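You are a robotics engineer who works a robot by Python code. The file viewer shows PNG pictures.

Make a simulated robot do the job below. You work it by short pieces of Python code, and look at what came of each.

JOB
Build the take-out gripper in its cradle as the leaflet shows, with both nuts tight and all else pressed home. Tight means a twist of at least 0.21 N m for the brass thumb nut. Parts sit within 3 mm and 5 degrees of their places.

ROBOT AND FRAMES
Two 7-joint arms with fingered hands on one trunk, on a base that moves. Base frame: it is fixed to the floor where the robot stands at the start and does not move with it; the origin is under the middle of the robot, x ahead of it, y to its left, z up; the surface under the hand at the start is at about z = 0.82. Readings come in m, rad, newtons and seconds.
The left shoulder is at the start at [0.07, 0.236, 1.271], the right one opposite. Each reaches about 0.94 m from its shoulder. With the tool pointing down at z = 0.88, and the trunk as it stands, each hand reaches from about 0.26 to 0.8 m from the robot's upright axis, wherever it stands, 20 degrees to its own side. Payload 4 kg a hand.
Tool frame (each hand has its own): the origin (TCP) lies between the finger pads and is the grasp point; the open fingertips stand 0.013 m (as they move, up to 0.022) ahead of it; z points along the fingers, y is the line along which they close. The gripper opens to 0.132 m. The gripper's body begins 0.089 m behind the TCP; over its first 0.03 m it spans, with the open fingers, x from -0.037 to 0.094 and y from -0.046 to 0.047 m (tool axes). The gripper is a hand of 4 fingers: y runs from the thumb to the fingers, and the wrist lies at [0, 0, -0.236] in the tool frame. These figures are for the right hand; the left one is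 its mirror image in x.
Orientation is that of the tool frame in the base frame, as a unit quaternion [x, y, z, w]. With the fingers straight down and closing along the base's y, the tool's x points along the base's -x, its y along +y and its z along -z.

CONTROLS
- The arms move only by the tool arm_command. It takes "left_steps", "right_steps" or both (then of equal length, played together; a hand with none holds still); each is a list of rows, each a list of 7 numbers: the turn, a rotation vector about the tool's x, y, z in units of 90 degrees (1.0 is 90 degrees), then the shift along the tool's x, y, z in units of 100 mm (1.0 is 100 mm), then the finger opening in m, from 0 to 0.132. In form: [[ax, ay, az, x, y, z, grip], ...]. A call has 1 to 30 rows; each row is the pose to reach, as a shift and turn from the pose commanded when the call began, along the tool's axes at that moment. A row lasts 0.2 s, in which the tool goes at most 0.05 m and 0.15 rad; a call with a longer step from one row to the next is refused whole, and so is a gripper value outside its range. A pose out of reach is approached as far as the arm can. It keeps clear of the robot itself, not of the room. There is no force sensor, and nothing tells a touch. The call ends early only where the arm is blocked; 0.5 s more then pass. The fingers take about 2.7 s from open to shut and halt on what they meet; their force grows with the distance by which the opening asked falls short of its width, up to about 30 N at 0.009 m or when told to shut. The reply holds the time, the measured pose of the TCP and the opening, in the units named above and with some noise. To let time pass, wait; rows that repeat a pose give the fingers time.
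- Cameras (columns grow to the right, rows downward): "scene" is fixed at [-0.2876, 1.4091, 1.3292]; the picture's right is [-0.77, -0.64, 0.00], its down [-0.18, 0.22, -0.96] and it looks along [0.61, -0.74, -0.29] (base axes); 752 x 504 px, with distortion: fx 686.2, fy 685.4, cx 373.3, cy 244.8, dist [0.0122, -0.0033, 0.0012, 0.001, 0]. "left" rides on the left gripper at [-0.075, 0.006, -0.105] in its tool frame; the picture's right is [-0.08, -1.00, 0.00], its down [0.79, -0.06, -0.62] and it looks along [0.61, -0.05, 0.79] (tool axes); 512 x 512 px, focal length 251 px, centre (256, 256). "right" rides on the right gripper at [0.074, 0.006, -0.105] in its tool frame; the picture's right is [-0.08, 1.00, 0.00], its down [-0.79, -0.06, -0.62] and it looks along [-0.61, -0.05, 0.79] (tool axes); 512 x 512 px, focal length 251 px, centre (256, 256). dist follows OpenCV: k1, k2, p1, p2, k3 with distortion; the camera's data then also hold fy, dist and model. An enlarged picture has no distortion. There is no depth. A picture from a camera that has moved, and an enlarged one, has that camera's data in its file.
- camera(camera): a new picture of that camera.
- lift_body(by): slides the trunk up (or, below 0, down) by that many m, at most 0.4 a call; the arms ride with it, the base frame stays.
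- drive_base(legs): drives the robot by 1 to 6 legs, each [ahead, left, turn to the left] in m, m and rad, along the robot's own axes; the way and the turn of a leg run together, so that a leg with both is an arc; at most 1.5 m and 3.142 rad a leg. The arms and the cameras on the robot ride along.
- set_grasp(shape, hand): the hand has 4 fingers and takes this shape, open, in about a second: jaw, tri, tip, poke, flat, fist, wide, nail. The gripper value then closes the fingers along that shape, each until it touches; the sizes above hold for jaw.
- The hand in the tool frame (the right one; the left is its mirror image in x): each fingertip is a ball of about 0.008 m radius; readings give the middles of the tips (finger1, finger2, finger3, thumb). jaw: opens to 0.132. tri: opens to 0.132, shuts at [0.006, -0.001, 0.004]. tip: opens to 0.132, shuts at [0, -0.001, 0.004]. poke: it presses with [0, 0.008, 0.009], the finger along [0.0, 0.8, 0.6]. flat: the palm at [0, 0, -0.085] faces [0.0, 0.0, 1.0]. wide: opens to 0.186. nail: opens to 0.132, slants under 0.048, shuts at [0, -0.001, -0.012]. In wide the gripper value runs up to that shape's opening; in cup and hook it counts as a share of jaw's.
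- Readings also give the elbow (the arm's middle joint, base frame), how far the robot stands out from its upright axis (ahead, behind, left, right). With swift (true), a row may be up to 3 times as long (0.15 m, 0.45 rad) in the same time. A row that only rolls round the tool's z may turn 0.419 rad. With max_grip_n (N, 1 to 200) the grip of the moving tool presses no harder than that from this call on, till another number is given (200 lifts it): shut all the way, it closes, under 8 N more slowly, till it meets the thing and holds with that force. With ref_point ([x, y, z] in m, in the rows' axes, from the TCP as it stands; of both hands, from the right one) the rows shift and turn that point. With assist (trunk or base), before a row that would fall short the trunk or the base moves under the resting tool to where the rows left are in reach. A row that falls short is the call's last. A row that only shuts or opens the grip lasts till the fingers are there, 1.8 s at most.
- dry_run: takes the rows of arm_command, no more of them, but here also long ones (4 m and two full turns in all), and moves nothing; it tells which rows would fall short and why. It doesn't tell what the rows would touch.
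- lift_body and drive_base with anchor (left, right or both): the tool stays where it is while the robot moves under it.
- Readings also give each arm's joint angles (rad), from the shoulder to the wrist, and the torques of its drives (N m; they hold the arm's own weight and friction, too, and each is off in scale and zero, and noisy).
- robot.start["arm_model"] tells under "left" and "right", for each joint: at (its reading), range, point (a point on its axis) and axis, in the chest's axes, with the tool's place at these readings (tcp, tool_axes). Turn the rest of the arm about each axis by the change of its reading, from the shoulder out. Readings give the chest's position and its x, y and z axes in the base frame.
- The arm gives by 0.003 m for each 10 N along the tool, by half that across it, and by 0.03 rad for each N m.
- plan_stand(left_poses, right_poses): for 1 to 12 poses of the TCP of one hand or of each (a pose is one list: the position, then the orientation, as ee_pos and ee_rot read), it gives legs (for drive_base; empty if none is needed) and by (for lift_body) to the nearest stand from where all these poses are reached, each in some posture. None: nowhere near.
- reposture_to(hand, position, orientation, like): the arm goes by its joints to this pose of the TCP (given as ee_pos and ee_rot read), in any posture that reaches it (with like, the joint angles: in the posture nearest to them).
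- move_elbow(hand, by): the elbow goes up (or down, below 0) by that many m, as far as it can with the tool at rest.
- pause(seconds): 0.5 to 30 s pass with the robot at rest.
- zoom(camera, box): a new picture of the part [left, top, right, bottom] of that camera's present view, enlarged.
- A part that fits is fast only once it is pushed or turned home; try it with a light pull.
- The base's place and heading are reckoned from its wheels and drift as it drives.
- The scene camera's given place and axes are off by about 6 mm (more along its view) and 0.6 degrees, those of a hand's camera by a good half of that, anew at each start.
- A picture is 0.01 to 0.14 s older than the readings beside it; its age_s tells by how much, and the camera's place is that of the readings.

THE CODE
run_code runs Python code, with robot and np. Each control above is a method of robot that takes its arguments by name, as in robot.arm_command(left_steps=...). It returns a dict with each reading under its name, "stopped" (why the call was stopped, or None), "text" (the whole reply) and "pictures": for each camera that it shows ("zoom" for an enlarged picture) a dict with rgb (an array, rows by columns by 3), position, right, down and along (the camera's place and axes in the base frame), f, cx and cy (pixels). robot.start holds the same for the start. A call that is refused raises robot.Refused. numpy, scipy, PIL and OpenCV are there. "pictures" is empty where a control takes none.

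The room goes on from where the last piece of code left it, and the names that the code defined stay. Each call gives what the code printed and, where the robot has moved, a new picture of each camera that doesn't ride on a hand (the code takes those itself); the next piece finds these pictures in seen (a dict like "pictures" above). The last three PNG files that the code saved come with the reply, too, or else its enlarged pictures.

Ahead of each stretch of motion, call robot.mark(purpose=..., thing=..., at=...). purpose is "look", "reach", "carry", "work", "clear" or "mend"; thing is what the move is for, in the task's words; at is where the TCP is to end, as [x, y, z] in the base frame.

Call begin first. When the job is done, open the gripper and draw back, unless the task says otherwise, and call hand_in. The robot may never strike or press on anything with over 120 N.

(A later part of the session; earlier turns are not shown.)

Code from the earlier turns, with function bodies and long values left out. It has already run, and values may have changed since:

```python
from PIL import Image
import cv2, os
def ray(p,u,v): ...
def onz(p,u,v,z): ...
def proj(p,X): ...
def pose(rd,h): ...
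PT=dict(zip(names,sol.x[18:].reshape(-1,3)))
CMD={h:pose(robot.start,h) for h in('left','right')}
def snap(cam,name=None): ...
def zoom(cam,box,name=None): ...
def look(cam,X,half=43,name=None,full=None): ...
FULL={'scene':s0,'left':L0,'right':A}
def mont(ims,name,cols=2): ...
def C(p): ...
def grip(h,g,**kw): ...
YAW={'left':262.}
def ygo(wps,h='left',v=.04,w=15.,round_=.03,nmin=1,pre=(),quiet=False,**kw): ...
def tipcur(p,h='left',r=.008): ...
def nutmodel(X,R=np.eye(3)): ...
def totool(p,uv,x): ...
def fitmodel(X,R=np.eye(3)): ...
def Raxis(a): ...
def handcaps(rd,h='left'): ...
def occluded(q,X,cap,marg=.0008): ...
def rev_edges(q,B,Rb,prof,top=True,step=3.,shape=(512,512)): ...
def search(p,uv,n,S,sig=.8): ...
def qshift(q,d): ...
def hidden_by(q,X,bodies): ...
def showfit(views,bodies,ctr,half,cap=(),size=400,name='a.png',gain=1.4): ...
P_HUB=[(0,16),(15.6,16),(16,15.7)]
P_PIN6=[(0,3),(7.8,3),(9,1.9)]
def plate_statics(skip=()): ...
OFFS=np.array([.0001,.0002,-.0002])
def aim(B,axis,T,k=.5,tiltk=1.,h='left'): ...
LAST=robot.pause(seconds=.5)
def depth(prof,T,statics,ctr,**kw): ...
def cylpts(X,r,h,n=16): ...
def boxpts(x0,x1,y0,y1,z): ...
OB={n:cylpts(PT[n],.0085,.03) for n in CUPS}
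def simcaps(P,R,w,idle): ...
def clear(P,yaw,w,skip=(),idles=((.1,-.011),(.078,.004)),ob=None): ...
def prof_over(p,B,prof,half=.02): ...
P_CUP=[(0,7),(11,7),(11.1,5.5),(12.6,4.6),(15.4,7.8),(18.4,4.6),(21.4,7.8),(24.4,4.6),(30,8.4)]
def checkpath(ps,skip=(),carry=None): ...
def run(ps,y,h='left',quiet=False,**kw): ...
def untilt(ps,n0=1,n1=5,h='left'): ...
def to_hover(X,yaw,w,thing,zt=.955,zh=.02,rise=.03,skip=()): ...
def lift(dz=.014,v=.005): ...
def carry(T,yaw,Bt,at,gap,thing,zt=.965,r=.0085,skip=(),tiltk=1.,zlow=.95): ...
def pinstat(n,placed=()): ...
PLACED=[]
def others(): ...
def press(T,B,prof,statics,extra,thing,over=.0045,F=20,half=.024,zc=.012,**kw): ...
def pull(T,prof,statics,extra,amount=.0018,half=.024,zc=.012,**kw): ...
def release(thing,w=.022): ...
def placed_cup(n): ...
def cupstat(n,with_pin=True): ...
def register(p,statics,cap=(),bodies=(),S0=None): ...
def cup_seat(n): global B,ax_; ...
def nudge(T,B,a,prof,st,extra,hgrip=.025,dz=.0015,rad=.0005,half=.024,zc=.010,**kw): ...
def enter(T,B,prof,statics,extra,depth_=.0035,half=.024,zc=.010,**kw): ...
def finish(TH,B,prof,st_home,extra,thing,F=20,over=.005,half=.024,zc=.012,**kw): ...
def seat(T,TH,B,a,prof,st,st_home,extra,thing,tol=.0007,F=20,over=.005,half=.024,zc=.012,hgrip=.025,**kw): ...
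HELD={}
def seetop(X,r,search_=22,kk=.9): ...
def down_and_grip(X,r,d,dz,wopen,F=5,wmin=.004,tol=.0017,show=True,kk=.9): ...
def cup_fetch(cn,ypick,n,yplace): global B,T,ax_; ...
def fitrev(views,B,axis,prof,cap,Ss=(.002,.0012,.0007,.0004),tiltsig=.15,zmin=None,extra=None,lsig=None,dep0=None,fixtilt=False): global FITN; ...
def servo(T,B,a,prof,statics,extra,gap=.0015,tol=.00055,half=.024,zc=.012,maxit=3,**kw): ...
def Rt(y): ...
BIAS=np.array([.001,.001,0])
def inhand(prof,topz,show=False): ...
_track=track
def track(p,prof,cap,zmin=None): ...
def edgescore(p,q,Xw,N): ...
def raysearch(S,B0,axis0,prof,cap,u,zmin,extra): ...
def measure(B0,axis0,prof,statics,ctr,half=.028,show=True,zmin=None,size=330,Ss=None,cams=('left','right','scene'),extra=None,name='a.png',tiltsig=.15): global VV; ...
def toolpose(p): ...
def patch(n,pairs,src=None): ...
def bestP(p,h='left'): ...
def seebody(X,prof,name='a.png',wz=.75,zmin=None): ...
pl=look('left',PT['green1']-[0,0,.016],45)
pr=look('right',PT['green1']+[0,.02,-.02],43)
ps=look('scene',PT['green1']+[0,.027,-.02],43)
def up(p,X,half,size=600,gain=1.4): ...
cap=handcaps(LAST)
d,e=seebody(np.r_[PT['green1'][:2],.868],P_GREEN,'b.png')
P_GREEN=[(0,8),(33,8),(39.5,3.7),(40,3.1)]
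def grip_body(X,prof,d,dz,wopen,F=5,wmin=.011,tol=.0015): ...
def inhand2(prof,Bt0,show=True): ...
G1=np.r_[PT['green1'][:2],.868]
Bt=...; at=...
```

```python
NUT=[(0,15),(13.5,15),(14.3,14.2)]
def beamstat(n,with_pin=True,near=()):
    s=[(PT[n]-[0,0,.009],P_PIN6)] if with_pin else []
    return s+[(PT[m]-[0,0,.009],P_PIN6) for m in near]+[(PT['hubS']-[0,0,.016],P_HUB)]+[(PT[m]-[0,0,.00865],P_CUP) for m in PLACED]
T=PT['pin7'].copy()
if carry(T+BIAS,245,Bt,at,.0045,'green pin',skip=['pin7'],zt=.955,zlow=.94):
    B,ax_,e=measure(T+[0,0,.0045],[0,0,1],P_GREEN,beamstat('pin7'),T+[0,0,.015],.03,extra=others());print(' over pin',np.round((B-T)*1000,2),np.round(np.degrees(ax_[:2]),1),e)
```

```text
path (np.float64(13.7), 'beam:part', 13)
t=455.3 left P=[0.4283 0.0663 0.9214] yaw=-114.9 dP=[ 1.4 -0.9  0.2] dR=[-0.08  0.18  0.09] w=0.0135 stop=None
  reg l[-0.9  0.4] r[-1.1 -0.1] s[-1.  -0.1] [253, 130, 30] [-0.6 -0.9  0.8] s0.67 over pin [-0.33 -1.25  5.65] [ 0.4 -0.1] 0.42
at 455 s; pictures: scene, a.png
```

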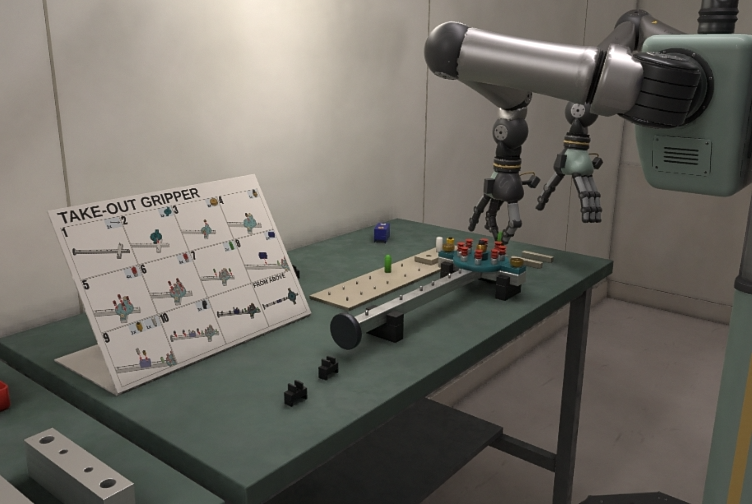

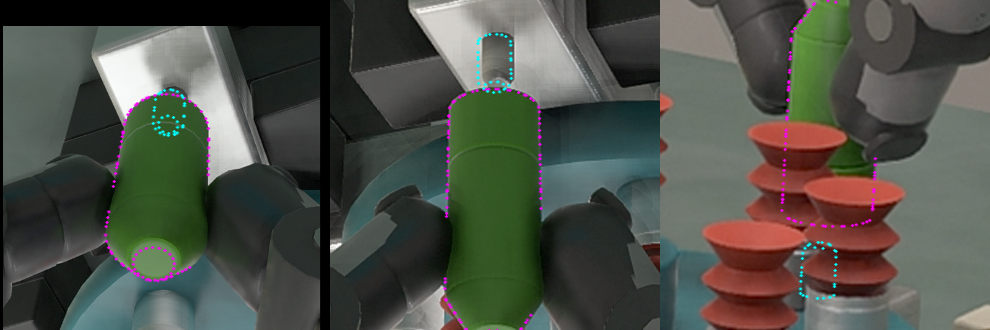

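```python
cap=handcaps(LAST)
V=[v for v in VV if v[0]['cam']=='right']
Bp,a,e=fitrev(V,PT['pin7']-[0,0,.009],[0,0,1],P_PIN6,cap,Ss=(.0008,.0005),fixtilt=True,extra=[(B,Raxis(ax_),P_GREEN)]);print(np.round((Bp-PT['pin7']+[0,0,.009])*1000,2),e,FITN)
showfit(VV[:2],[(B,Raxis(ax_),P_GREEN),(Bp,np.eye(3),P_PIN6)],T+[0,0,.014],.028,cap,750)
print(HELD)
```

```text
[-0.66  0.12 -0.38] 0.31 {'right': 48}
{'Bt': array([-0.0008, -0.0017,  0.0302]), 'at': array([ 0.0098,  0.0354, -0.9993]), 's': 0.6669973134994507}
at 455 s; pictures: a.png
```

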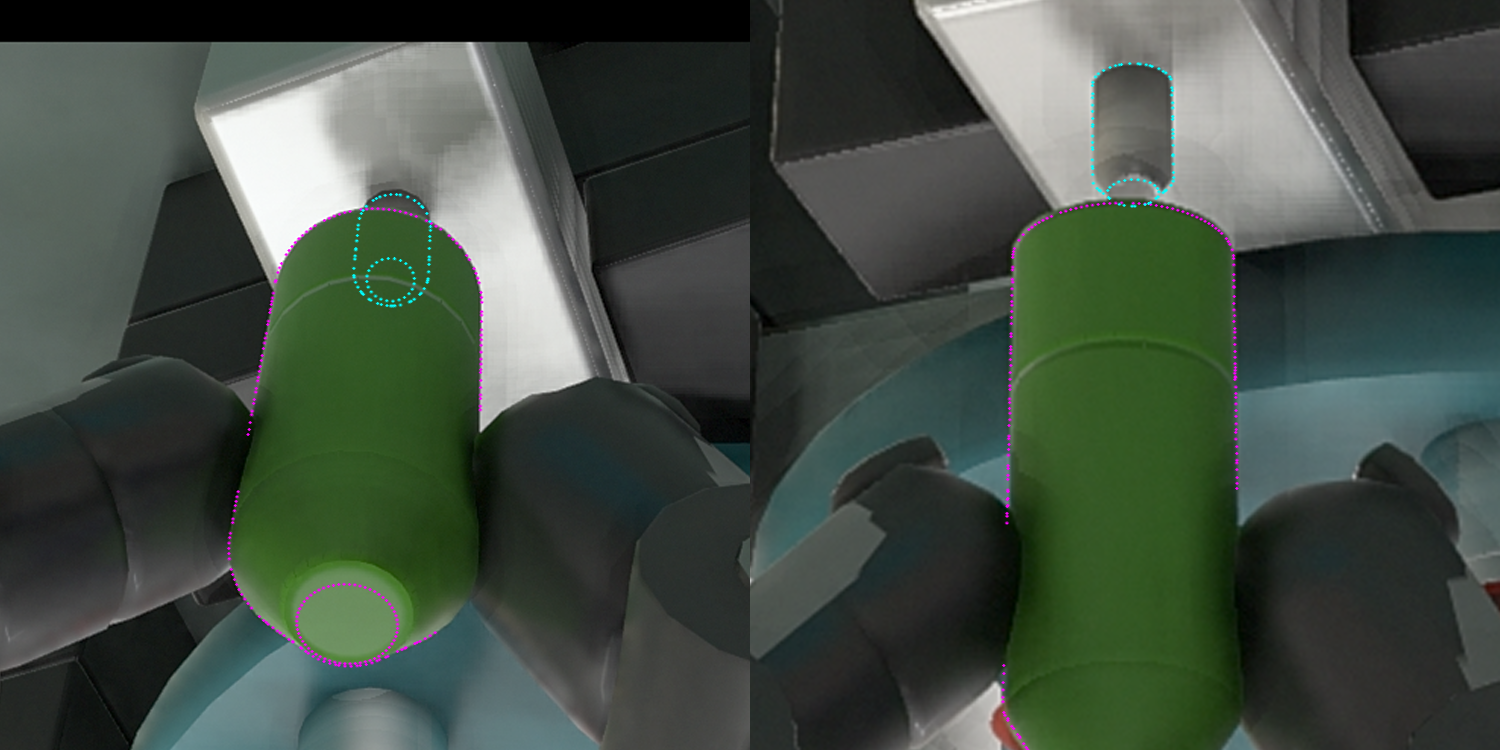

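```python
PT['pin7']=PT['pin7']+[-.0006,-.0001,-.0003];T=PT['pin7'].copy()
for prof in([(0,8),(33,8),(39.5,3.7),(40,3.1)],[(0,8),(32.5,8),(39,4),(39.6,3.2)],[(0,8),(32,8),(39.2,4),(40,3.2)],[(0,8),(32,8),(38.8,4),(39.5,3.2)],[(0,8),(33,8),(39.2,4),(40,3.2)],[(0,8),(33,8),(38.8,4),(39.5,3.2)]):
    V=list(VV);Bb,a,e=fitrev(V,B,[0,0,1],prof,cap,Ss=(.001,.0007,.0005,.0004),lsig=[.0001,.0001,.0005],extra=others());print(prof,np.round((Bb-T)*1000,2),np.round(np.degrees(a[:2]),1),e)
```

```text
[(0, 8), (33, 8), (39.5, 3.7), (40, 3.1)] [ 0.13 -1.49  6.06] [0.5 0. ] 0.32
[(0, 8), (32.5, 8), (39, 4), (39.6, 3.2)] [ 0.15 -1.41  5.93] [0.6 0.2] 0.47
[(0, 8), (32, 8), (39.2, 4), (40, 3.2)] [ 0.18 -1.43  6.03] [ 0.4 -0.1] 0.45
[(0, 8), (32, 8), (38.8, 4), (39.5, 3.2)] [ 0.13 -1.46  5.95] [0.8 0.3] 0.46
[(0, 8), (33, 8), (39.2, 4), (40, 3.2)] [ 0.18 -1.38  6.03] [ 0.3 -0.2] 0.42
[(0, 8), (33, 8), (38.8, 4), (39.5, 3.2)] [ 0.21 -1.26  5.73] [0.4 0.1] 0.34
at 455 s; pictures: none, as the robot has not moved
```

```python
P_GREEN=[(0,8),(33,8),(39.2,3.8),(39.7,3.15)]
B=T+np.array([.15,-1.4,5.9])/1000
B,ax_,s=seat(T,T-[0,0,.0088],B,ax_,P_GREEN,beamstat('pin7'),beamstat('pin7',False),others(),'green pin',half=.03,zc=.014,hgrip=.027);print(s)
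```

```text
reg l[-0.4  1. ] r[-1.3 -0.3] s[-1.  -0.1] [252, 131, 25] [-0.5 -1.2  1.2] s0.69 at gap [-0.12  0.07  2.64] [0.6 0.3] 0.44
  reg l[-1.7  0.3] r[-1.1 -0.2] s[-1.  -0.1] [260, 123, 21] [ 0.5  0.9 -3.1] s0.63 entered [-0.1   0.05 -2.6 ] [2.  0.8] 0.41
t=458.3 left P=[0.428  0.0671 0.9125] yaw=-114.9 dP=[ 1.2 -1.2  1.8] dR=[-0.17  0.12  0.09] w=0.0137 stop=None
t=459.9 left P=[0.4266 0.0674 0.9047] yaw=-114.9 dP=[-0.2 -0.9  5.2] dR=[-0.17  0.12  0.09] w=0.0131 stop=None
  reg l[-1.7 -0.1] r[-1.2 -0.1] s[-1. -0.] [237, 124, 16] [ 1.2  1.6 -4.7] s0.62 pressed [-0.42 -0.47  0.34] [1.  0.2] 0.32 tq [15.59, -0.42, 5.17, -0.66]
t=461.2 left P=[0.4265 0.0678 0.9065] yaw=-114.8 dP=[-0.3 -0.5 -1.7] dR=[-0.02  0.08  0.25] w=0.0129 stop=None
  reg l[-0.5  0.3] r[-1.2 -0.1] s[-0.9 -0. ] [235, 133, 15] [-0.1 -0.5  0.4] s0.63 pulled [-0.47 -0.39  0.18] [0.9 0.9] 0.36 tq [22.06, 0.39, 8.76, -0.33]
home
at 461 s; pictures: scene, a.png
```

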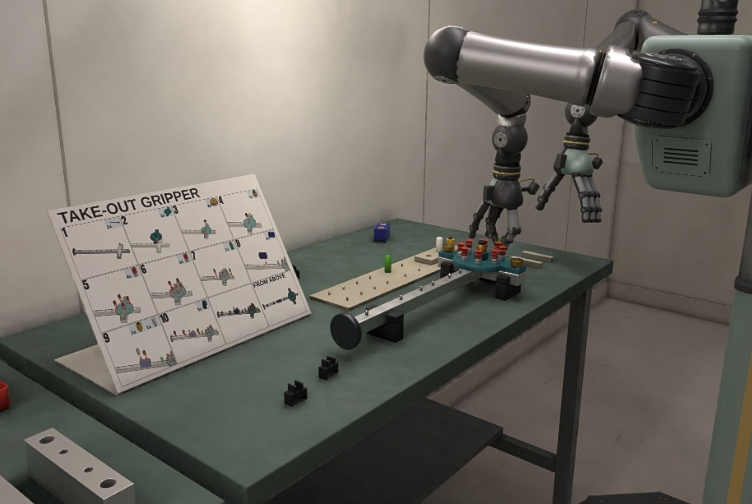

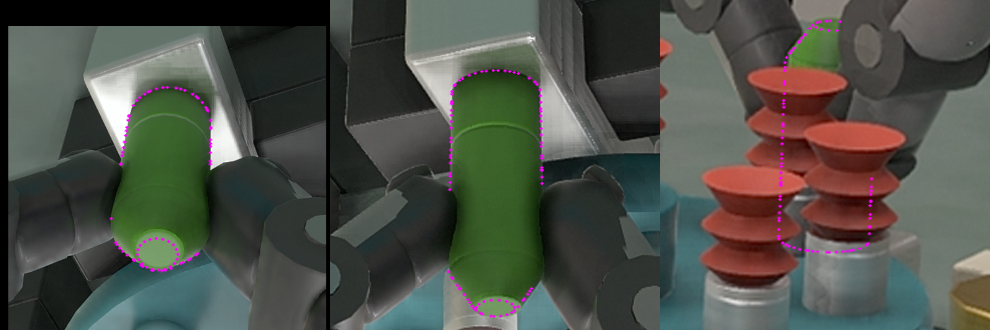

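```python
release('green pin',.025);HELD.clear();OB['g7']=cylpts(PT['pin7']+[0,0,.031],.008,.04)
G2=np.r_[PT['green2'][:2]+[.0004,.0005],.8677]
ok=to_hover(G2,250,.028,'green pin',zt=.955,zh=.014,rise=.035)
if ok:
    d,e=seebody(G2,P_GREEN,None)
    if e<.7 and grip_body(G2,P_GREEN,d,-.0095,.028):
        OB.pop('green2');robot.mark(purpose='carry',thing='green pin',at=[.426,.2376,.907]);print(lift(.014));Bt,at,e=inhand2(P_GREEN,[0,-.001,.0305])
```

```text
open 0.0236
path (np.float64(9.2), 'green2:F', 12)
t=465.8 left P=[0.6379 0.2107 0.8811] yaw=-110.0 dP=[ 1.8 -1.4 -0.6] dR=[-0.03 -0.16  0.05] w=0.0289 stop=None
top-TCP (tool) [ 0.4 -1.8 13.6] free [ 0.4 -1.8 13.6] world [0.6356 0.2125 0.8677] 0.4 {'left': 251}
top-TCP (tool) [ 0.3  0.8 -9.1] free [ 0.4  0.7 -8.9] world [0.6357 0.2124 0.8676] 0.42 {'left': 321}
gripped 0.0144
0.0123
in hand: foot [ 1.2 -0.7 31.9] tilt [1.1 1.8] score 0.78
at 470 s; pictures: scene, a.png, b.png
```

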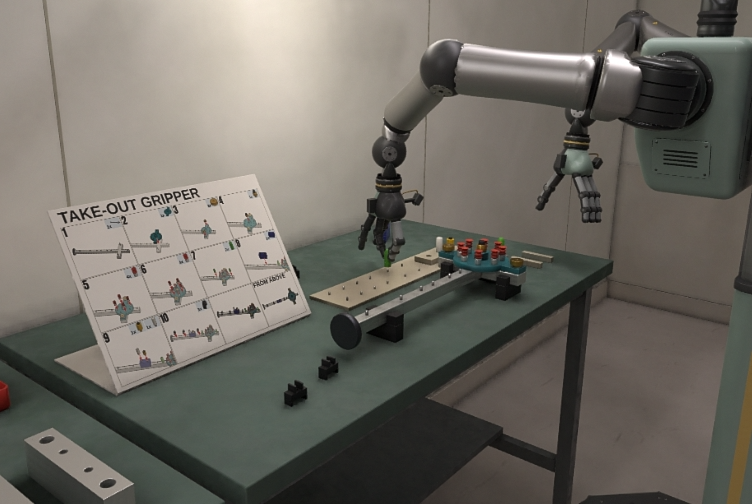

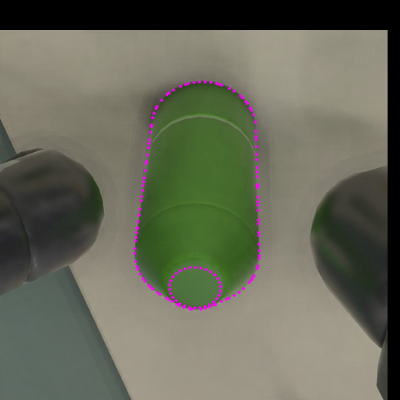

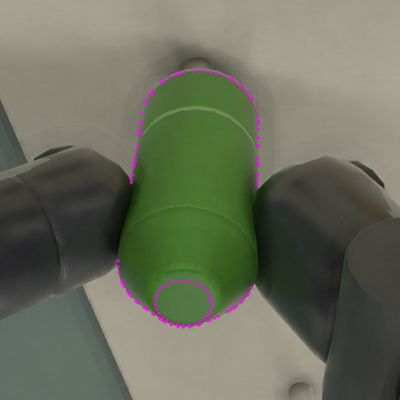

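```python
FULL['right']=snap('right');st=beamstat('pin7',False)
prr=look('right',np.array([.4257,.21,.895]),50);pss=look('scene',np.array([.4257,.225,.885]),42)
V=[]
for p in(prr,pss):
    q,dd,e,n=register(p,st,[],others());print(p['cam'],np.round(dd*1000,2),e,n);V.append((p,q))
bod=[]
for n in('pin6','pin5','pin4'):
    Bp,a,e=fitrev(list(V),PT[n]-[0,0,.009],[0,0,1],P_PIN6,[],Ss=(.001,.0007),tiltsig=.001,extra=others());Bp,a,e=fitrev(list(V),Bp,[0,0,1],P_PIN6,[],Ss=(.0005,),tiltsig=.001,extra=others());print(n,np.round((Bp-PT[n]+[0,0,.009])*1000,2),e,FITN);bod.append((Bp,np.eye(3),P_PIN6))
showfit(V,bod+[(PT['pin7']-[0,0,.0088],np.eye(3),P_GREEN)],np.array([.4257,.255,.885]),.04,(),750);None
```

```text
right [-1.05 -0.23] 0.39082867402024196 978
scene [-0.86 -0.07] 0.2913324492803337 740
pin6 [-0.69  1.64  0.57] 0.37 {'right': 8, 'scene': 23}
pin5 [-0.81 -0.76  0.57] 0.14 {'scene': 36}
pin4 [-0.8  -0.49  0.22] 0.16 {'right': 30, 'scene': 39}
at 470 s; pictures: a.png
```

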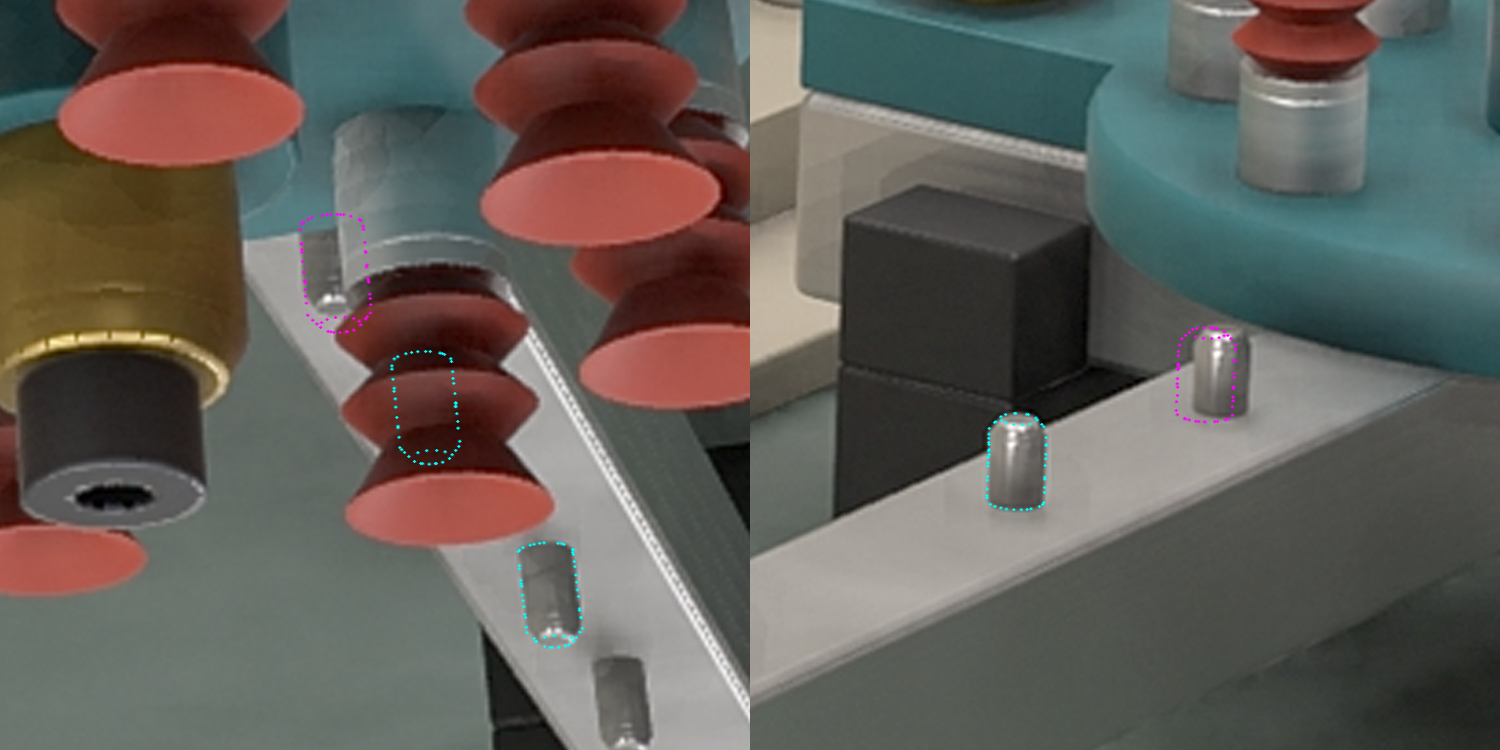

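```python
P_PIN=[(0,2.9),(7.6,2.9),(8.5,2.4),(9,1.7)]
bod=[]
for n,y in(('pin6',.2365),('pin5',.2765),('pin4',.3365)):
    X0=np.array([.4252,y,.8763])
    Bp,a,e=fitrev(list(V),X0,[0,0,1],P_PIN,[],Ss=(.0006,.0005),tiltsig=.001,extra=others());print(n,np.round(Bp,4),e,FITN);bod.append((X0,np.eye(3),P_PIN))
showfit(V,bod,np.array([.4257,.255,.885]),.03,(),600,'b.png')
for n,y in(('pin6',.2365),('pin5',.2765),('pin4',.3365),('pin3',.3765),('pin2',.4415),('pin1',.5415)): PT[n]=np.array([.4251+.0022*(y-.2365),y,.8853])
P_PIN6=P_PIN
T=PT['pin6'].copy()
print([ (y,clear(T+[0,0,.022],y,.025,skip=['pin6'])) for y in(250,255,260)])
```

```text
pin6 [0.4249 0.2367 0.8765] 0.19 {'right': 8, 'scene': 34}
pin5 [0.4249 0.2769 0.8768] 0.21 {'scene': 35}
pin4 [0.4252 0.3365 0.8763] 0.2 {'right': 31, 'scene': 37}
[(250, (np.float64(9.6), 'cq0:I')), (255, (np.float64(15.6), 'cq0:I')), (260, (np.float64(19.4), 'beam:F'))]
at 470 s; pictures: b.png
```

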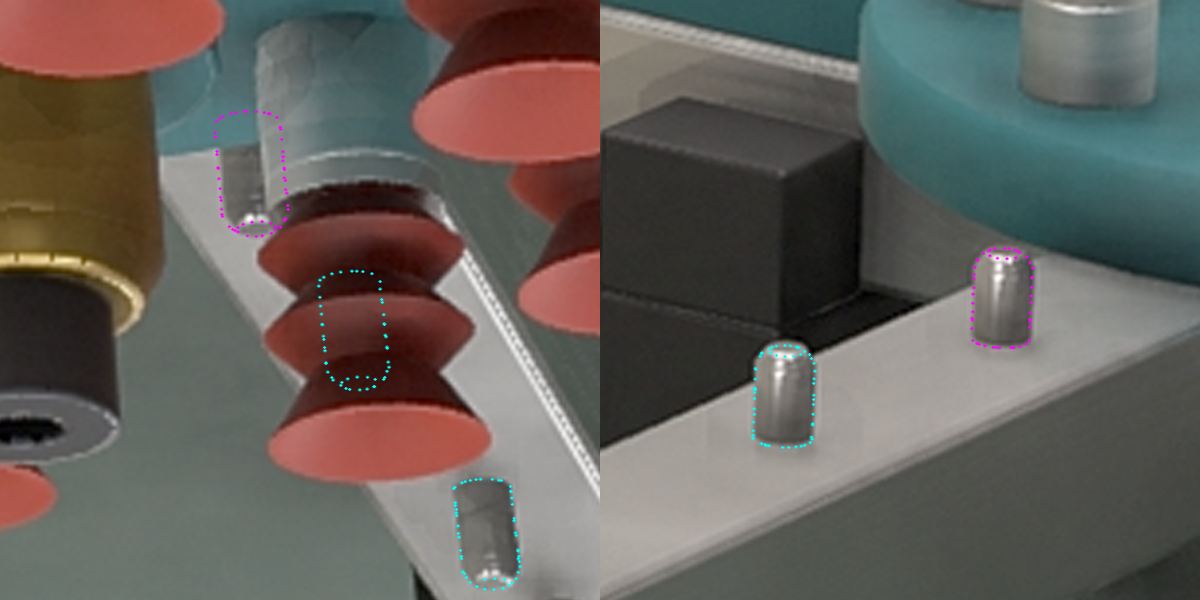

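```python
PT['pin6']=np.array([.4250,.2366,.8853]);T=PT['pin6'].copy()
NEAR=('pin5','pin4','pin3')
if carry(T+[.0008,.0015,0],255,Bt,at,.0045,'green pin',skip=['pin6'],zt=.95,zlow=.935):
    B,ax_,e=measure(T+[0,0,.0045],[0,0,1],P_GREEN,beamstat('pin6',near=NEAR),T+[0,0,.015],.03,extra=others(),size=450);print(' over pin',np.round((B-T)*1000,2),np.round(np.degrees(ax_[:2]),1),e)
```

```text
path (np.float64(13.7), 'beam:part', 12)
t=473.1 left P=[0.4254 0.2358 0.9219] yaw=-105.1 dP=[ 0.4 -0.4 -0. ] dR=[ 0.08  0.11 -0.11] w=0.0123 stop=None
  reg l[-0.9 -0.1] r[0.1 1. ] s[-0.9 -0.1] [243, 64, 89] [-0.4 -0.7  1.6] s0.65 over pin [-0.18 -0.2   7.12] [ 0.3 -0.5] 0.45
at 473 s; pictures: scene, a.png
```

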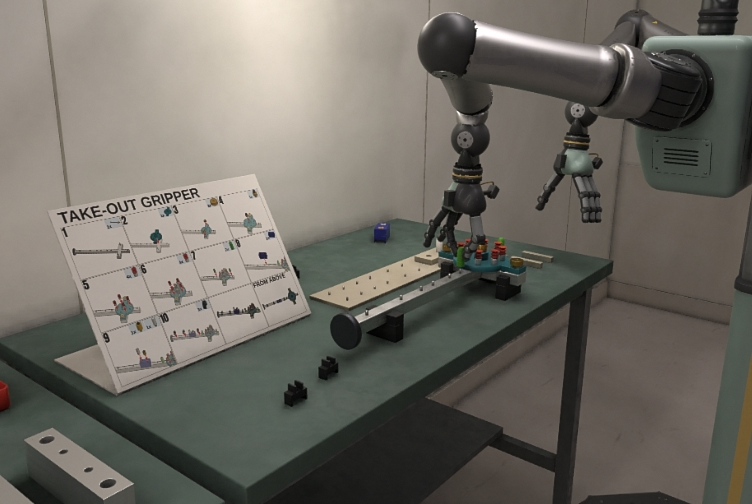

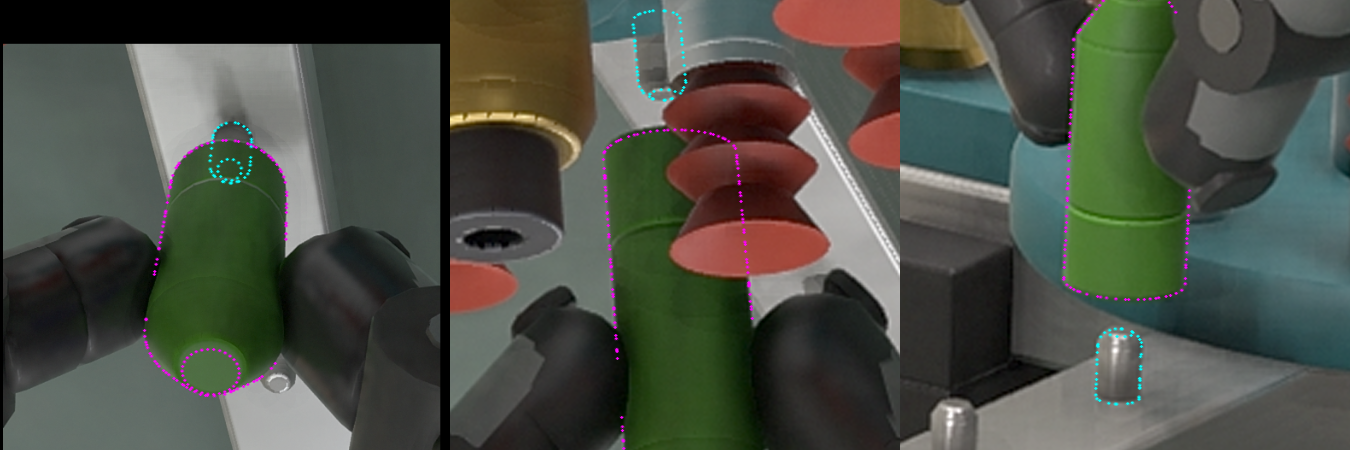

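```python
B,ax_,s=seat(T,T-[0,0,.0088],B,ax_,P_GREEN,beamstat('pin6',near=NEAR),beamstat('pin6',False,near=NEAR),others(),'green pin',half=.03,zc=.014,hgrip=.027);print(s)
```

```text
reg l[-0.1  0.9] r[0.1 1. ] s[-0.9 -0.1] [245, 56, 89] [-0.4 -1.1  2.1] s0.62 at gap [-0.16  0.27  1.08] [ 0.4 -0.3] 0.43
  reg l[-0.7  0.5] r[0.2 1. ] s[-0.9 -0.1] [250, 49, 82] [-0.3 -1.1  2.1] s0.65 entered [ 0.09 -0.35 -2.37] [1.6 1. ] 0.44
t=475.8 left P=[0.4257 0.2361 0.9123] yaw=-105.3 dP=[ 0.5 -0.2  0.6] dR=[-0.24  0.15 -0.28] w=0.0123 stop=None
t=477.4 left P=[0.4256 0.2369 0.9051] yaw=-105.4 dP=[0.4 0.6 4.8] dR=[-0.01  0.04 -0.37] w=0.0125 stop=None
  reg l[-1.2 -0.1] r[0.1 0.7] s[-0.9  0.1] [232, 43, 88] [-0.3 -0.6  1.1] s0.64 pressed [-0.02  0.11  0.48] [ 0.6 -1.6] 0.31 tq [13.02, -2.27, 4.41, -0.29]
t=478.8 left P=[0.4253 0.2372 0.9062] yaw=-105.1 dP=[ 0.1  0.9 -2.4] dR=[-0.06  0.29 -0.11] w=0.0122 stop=None
  reg l[0.2 1. ] r[0.6 1.3] s[-0.9 -0. ] [235, 42, 82] [-0.3 -1.1  2. ] s0.63 pulled [ 0.06 -0.46  0.16] [1.3 0.3] 0.41 tq [18.82, -2.03, 8.18, -0.26]
home
at 479 s; pictures: scene, a.png
```

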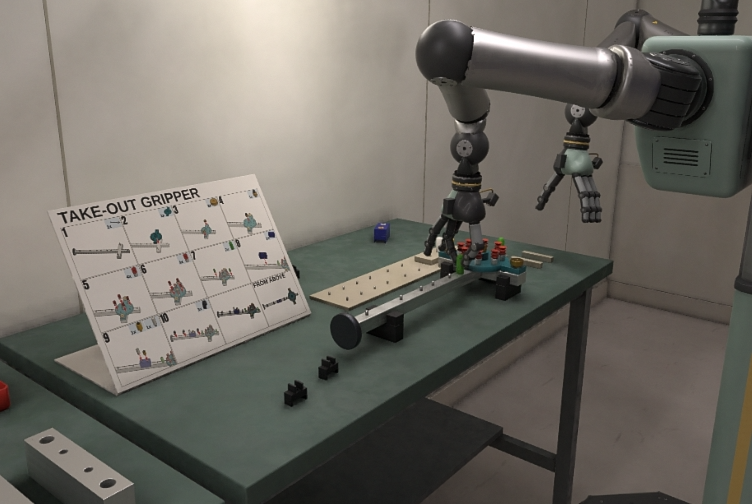

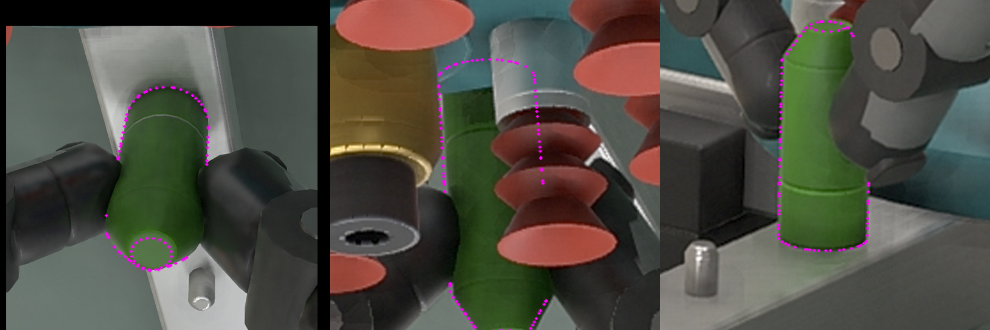

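```python
a=zoom('scene',[218,225,303,282]);b=zoom('scene',[105,315,200,385]);c=zoom('scene',[160,295,255,358]);d_=zoom('scene',[215,270,315,335])
mont([a,b,c,d_],'a.png',2)
mont([zoom('scene',[352,212,412,252]),zoom('scene',[265,345,365,412]),zoom('scene',[270,255,330,295]),zoom('scene',[415,225,475,265])],'b.png',2)
```

```text
at 479 s; pictures: a.png, b.png
```

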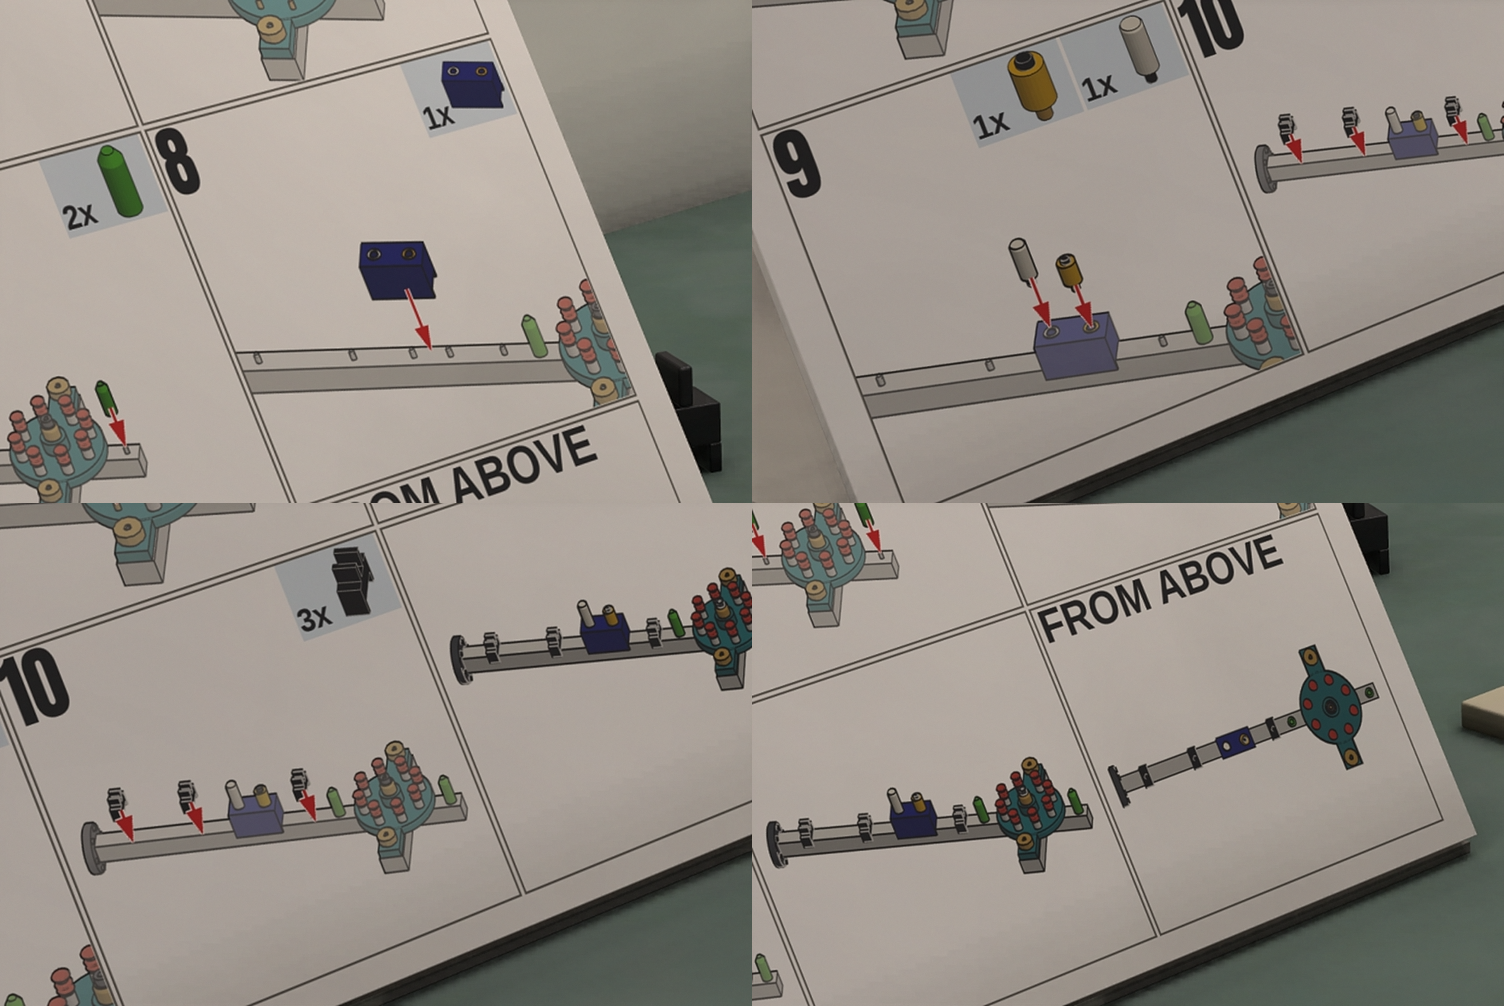

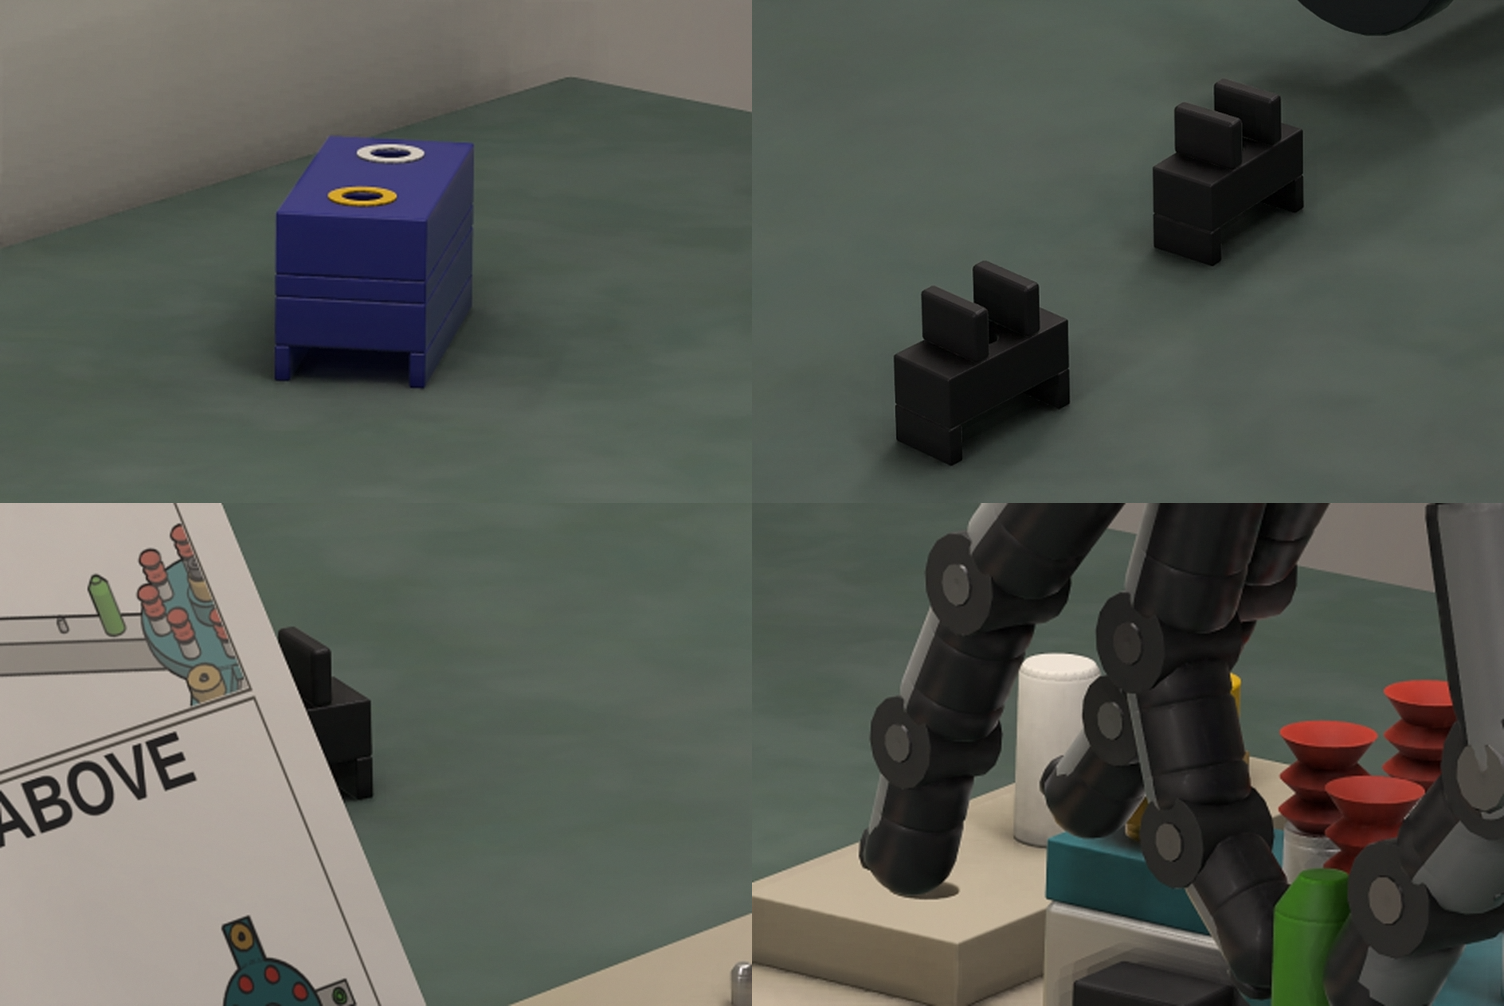

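```python
FULL['scene']=snap('scene');p=zoom('scene',[376,252,752,504]);q=C(p)
pts=[]
for z in(0,):
    for x in np.arange(-.3,.61,.1):
        pts.append(np.array([[x,y,z] for y in np.linspace(-.5,.6,40)]))
im=np.clip(255*(p['rgb']/255.)**(1/1.8),0,255).astype(np.uint8).copy()
im=cv2.resize(im,None,fx=2,fy=2,interpolation=cv2.INTER_CUBIC)
for x in np.arange(-.3,.71,.1):
    for y in np.arange(-.7,.61,.1):
        u=proj(q,np.array([x,y,0]))*2
        if 0<u[0]<1504 and 0<u[1]<1008: cv2.circle(im,(int(u[0]),int(u[1])),3,(255,255,0),-1);cv2.putText(im,'%.1f,%.1f'%(x,y),(int(u[0])+3,int(u[1])-3),0,.4,(255,255,0),1)
Image.fromarray(im).save('a.png');print(robot.start['text'][-900:] if 'text' in robot.start else robot.start.keys())
```

```text
[0.023, 0.0745, 0.0049], [0.0001, -0.0762, 0.0044]]
left_joint angles: [-0.113, 2.206, 0.18, 2.021, -1.293, 0.574, -2.513]
left_joint torques: [11.35, 13.68, 6.6, -4.26, -0.04, -0.13, 0.11]
left_elbow: [0.1239, 0.5095, 1.4797]
right_ee_pos: [0.5552, -0.0624, 1.1521]
right_ee_rot: [0.0, 1.0, 0.0, 0.0]
right_gripper_width: 0.1317
right_shape: jaw
right_fingertips: [[0.0232, 0.0746, 0.0054], [0.0004, 0.0739, 0.0054], [-0.0235, 0.0735, 0.0047], [-0.0002, -0.0749, 0.0042]]
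right_joint angles: [2.185, 0.223, -1.918, 1.45, -1.461, 0.614, 1.155]
right_joint torques: [19.32, -0.91, 7.41, -3.31, 0.25, 0.03, 0.16]
right_elbow: [0.358, -0.2836, 1.4577]
trunk travel left (down, up): [-0.75, 0.19]
robot x, y, heading: [-0.0025, -0.0048, 0.001]
stands out: [0.609, 0.288, 0.598, 0.358]
chest position: [0.0034, 0.0024, 1.2717]
chest axes: [[1.0, 0.0, -0.0032], [0.0, 1.0, -0.0014], [0.0032, 0.0014, 1.0]]
at 479 s; pictures: a.png
```

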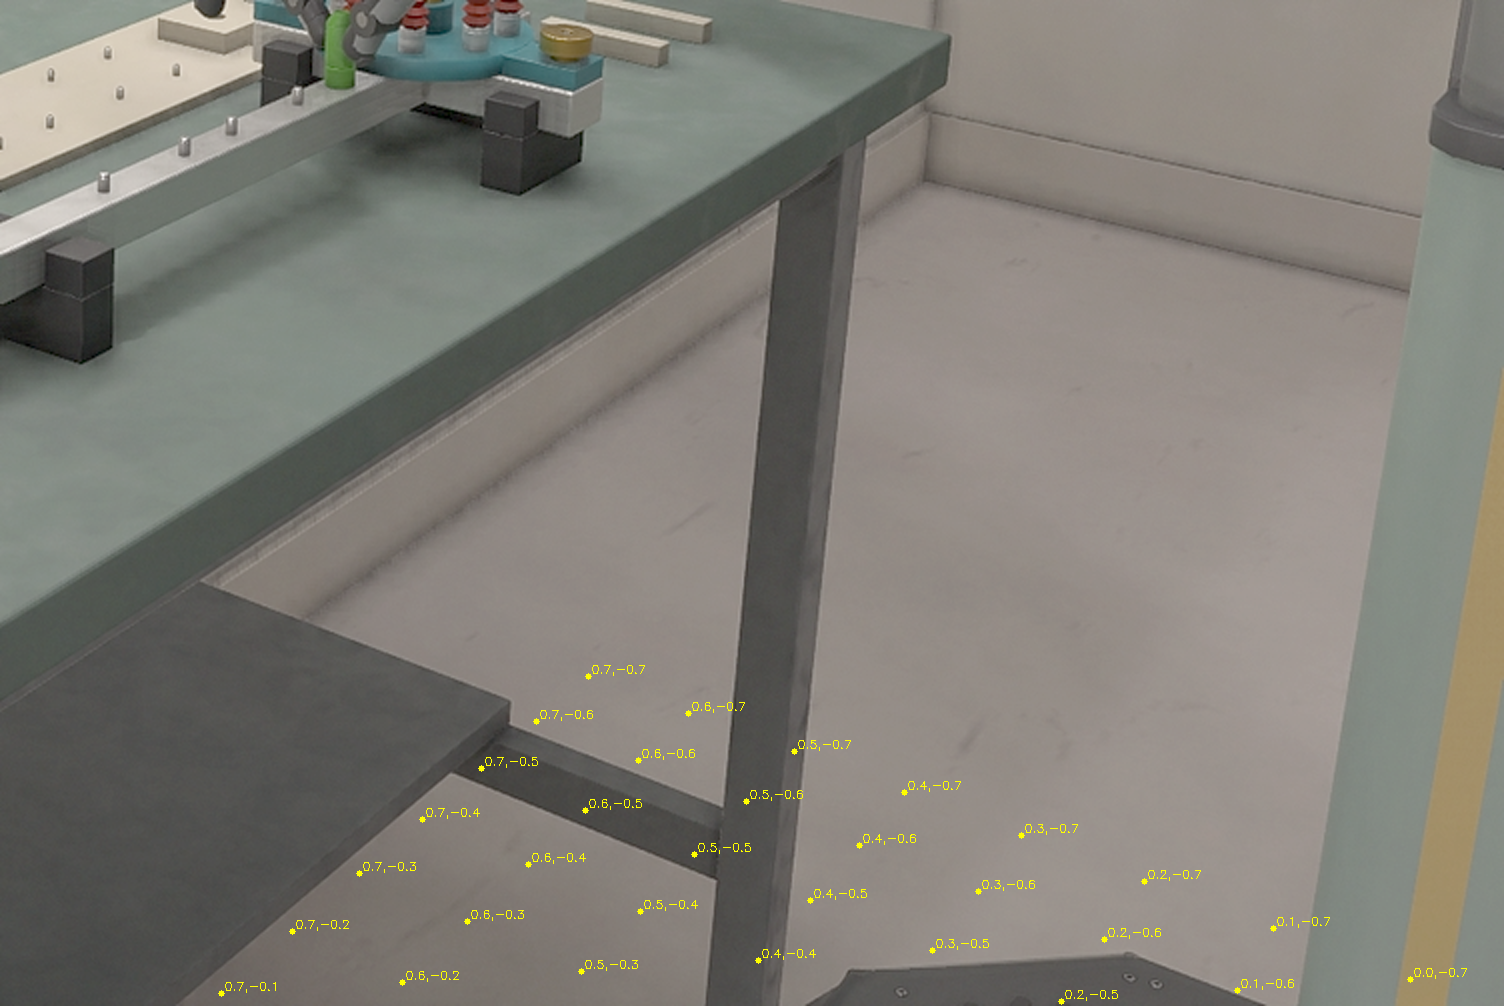

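```python
pz=p
f=lambda u,v,z:np.round(onz(pz,u/2,v/2,z),3)
print('table corner',f(950,35,.82),'front edge',f(0,625,.82),f(500,315,.82))
for z in(.15,.2,.25,.3,.35): print(z,'base',f(848,970,z),f(1130,955,z),f(1265,1005,z),f(812,1003,z),'shelf',f(510,702,z),f(165,1003,z),'rail',f(722,812,z),f(512,728,z))
for v,u in((200,837),(600,806),(1000,780)):
    o,dv=ray(pz,u/2,v/2);print([np.round(o+dv*(x-o[0])/dv[0],3) for x in(.31,.33,.35)])
for v,u in((220,778),(1000,708),(220,860),(960,800)):
    o,dv=ray(pz,u/2,v/2);print(u,v,[np.round(o+dv*(x-o[0])/dv[0],3) for x in(.33,.37)])
```

```text
table corner [ 0.273 -0.162  0.82 ] front edge [0.273 0.732 0.82 ] [0.272 0.375 0.82 ]
0.15 base [ 0.281 -0.178  0.15 ] [ 0.139 -0.316  0.15 ] [ 0.053 -0.319  0.15 ] [ 0.285 -0.129  0.15 ] shelf [ 0.624 -0.327  0.15 ] [0.615 0.146 0.15 ] rail [ 0.428 -0.294  0.15 ] [ 0.604 -0.295  0.15 ]
0.2 base [ 0.256 -0.11   0.2  ] [ 0.121 -0.243  0.2  ] [ 0.039 -0.246  0.2  ] [ 0.261 -0.064  0.2  ] shelf [ 0.585 -0.253  0.2  ] [0.577 0.199 0.2  ] rail [ 0.397 -0.222  0.2  ] [ 0.566 -0.223  0.2  ]
0.25 base [ 0.232 -0.043  0.25 ] [ 0.103 -0.17   0.25 ] [ 0.024 -0.173  0.25 ] [0.236 0.001 0.25 ] shelf [ 0.546 -0.18   0.25 ] [0.538 0.253 0.25 ] rail [ 0.367 -0.15   0.25 ] [ 0.528 -0.15   0.25 ]
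0.3 base [0.208 0.024 0.3  ] [ 0.085 -0.096  0.3  ] [ 0.01  -0.099  0.3  ] [0.212 0.067 0.3  ] shelf [ 0.508 -0.106  0.3  ] [0.5   0.306 0.3  ] rail [ 0.337 -0.078  0.3  ] [ 0.49  -0.078  0.3  ]
0.35 base [0.184 0.092 0.35 ] [ 0.067 -0.023  0.35 ] [-0.005 -0.026  0.35 ] [0.188 0.132 0.35 ] shelf [ 0.469 -0.032  0.35 ] [0.462 0.36  0.35 ] rail [ 0.306 -0.005  0.35 ] [ 0.452 -0.006  0.35 ]
[array([ 0.31 , -0.106,  0.722]), array([ 0.33 , -0.156,  0.701]), array([ 0.35 , -0.207,  0.681])]
[array([ 0.31 , -0.117,  0.446]), array([ 0.33 , -0.168,  0.417]), array([ 0.35 , -0.219,  0.387])]
[array([ 0.31 , -0.138,  0.135]), array([ 0.33 , -0.19 ,  0.095]), array([ 0.35 , -0.242,  0.055])]
778 220 [array([ 0.33 , -0.068,  0.715]), array([ 0.37 , -0.163,  0.675])]
708 1000 [array([ 0.33 , -0.066,  0.167]), array([ 0.37 , -0.161,  0.092])]
860 220 [array([ 0.33 , -0.197,  0.675]), array([ 0.37 , -0.301,  0.633])]
800 960 [array([ 0.33 , -0.22 ,  0.111]), array([ 0.37 , -0.325,  0.032])]
at 479 s; pictures: none, as the robot has not moved
```

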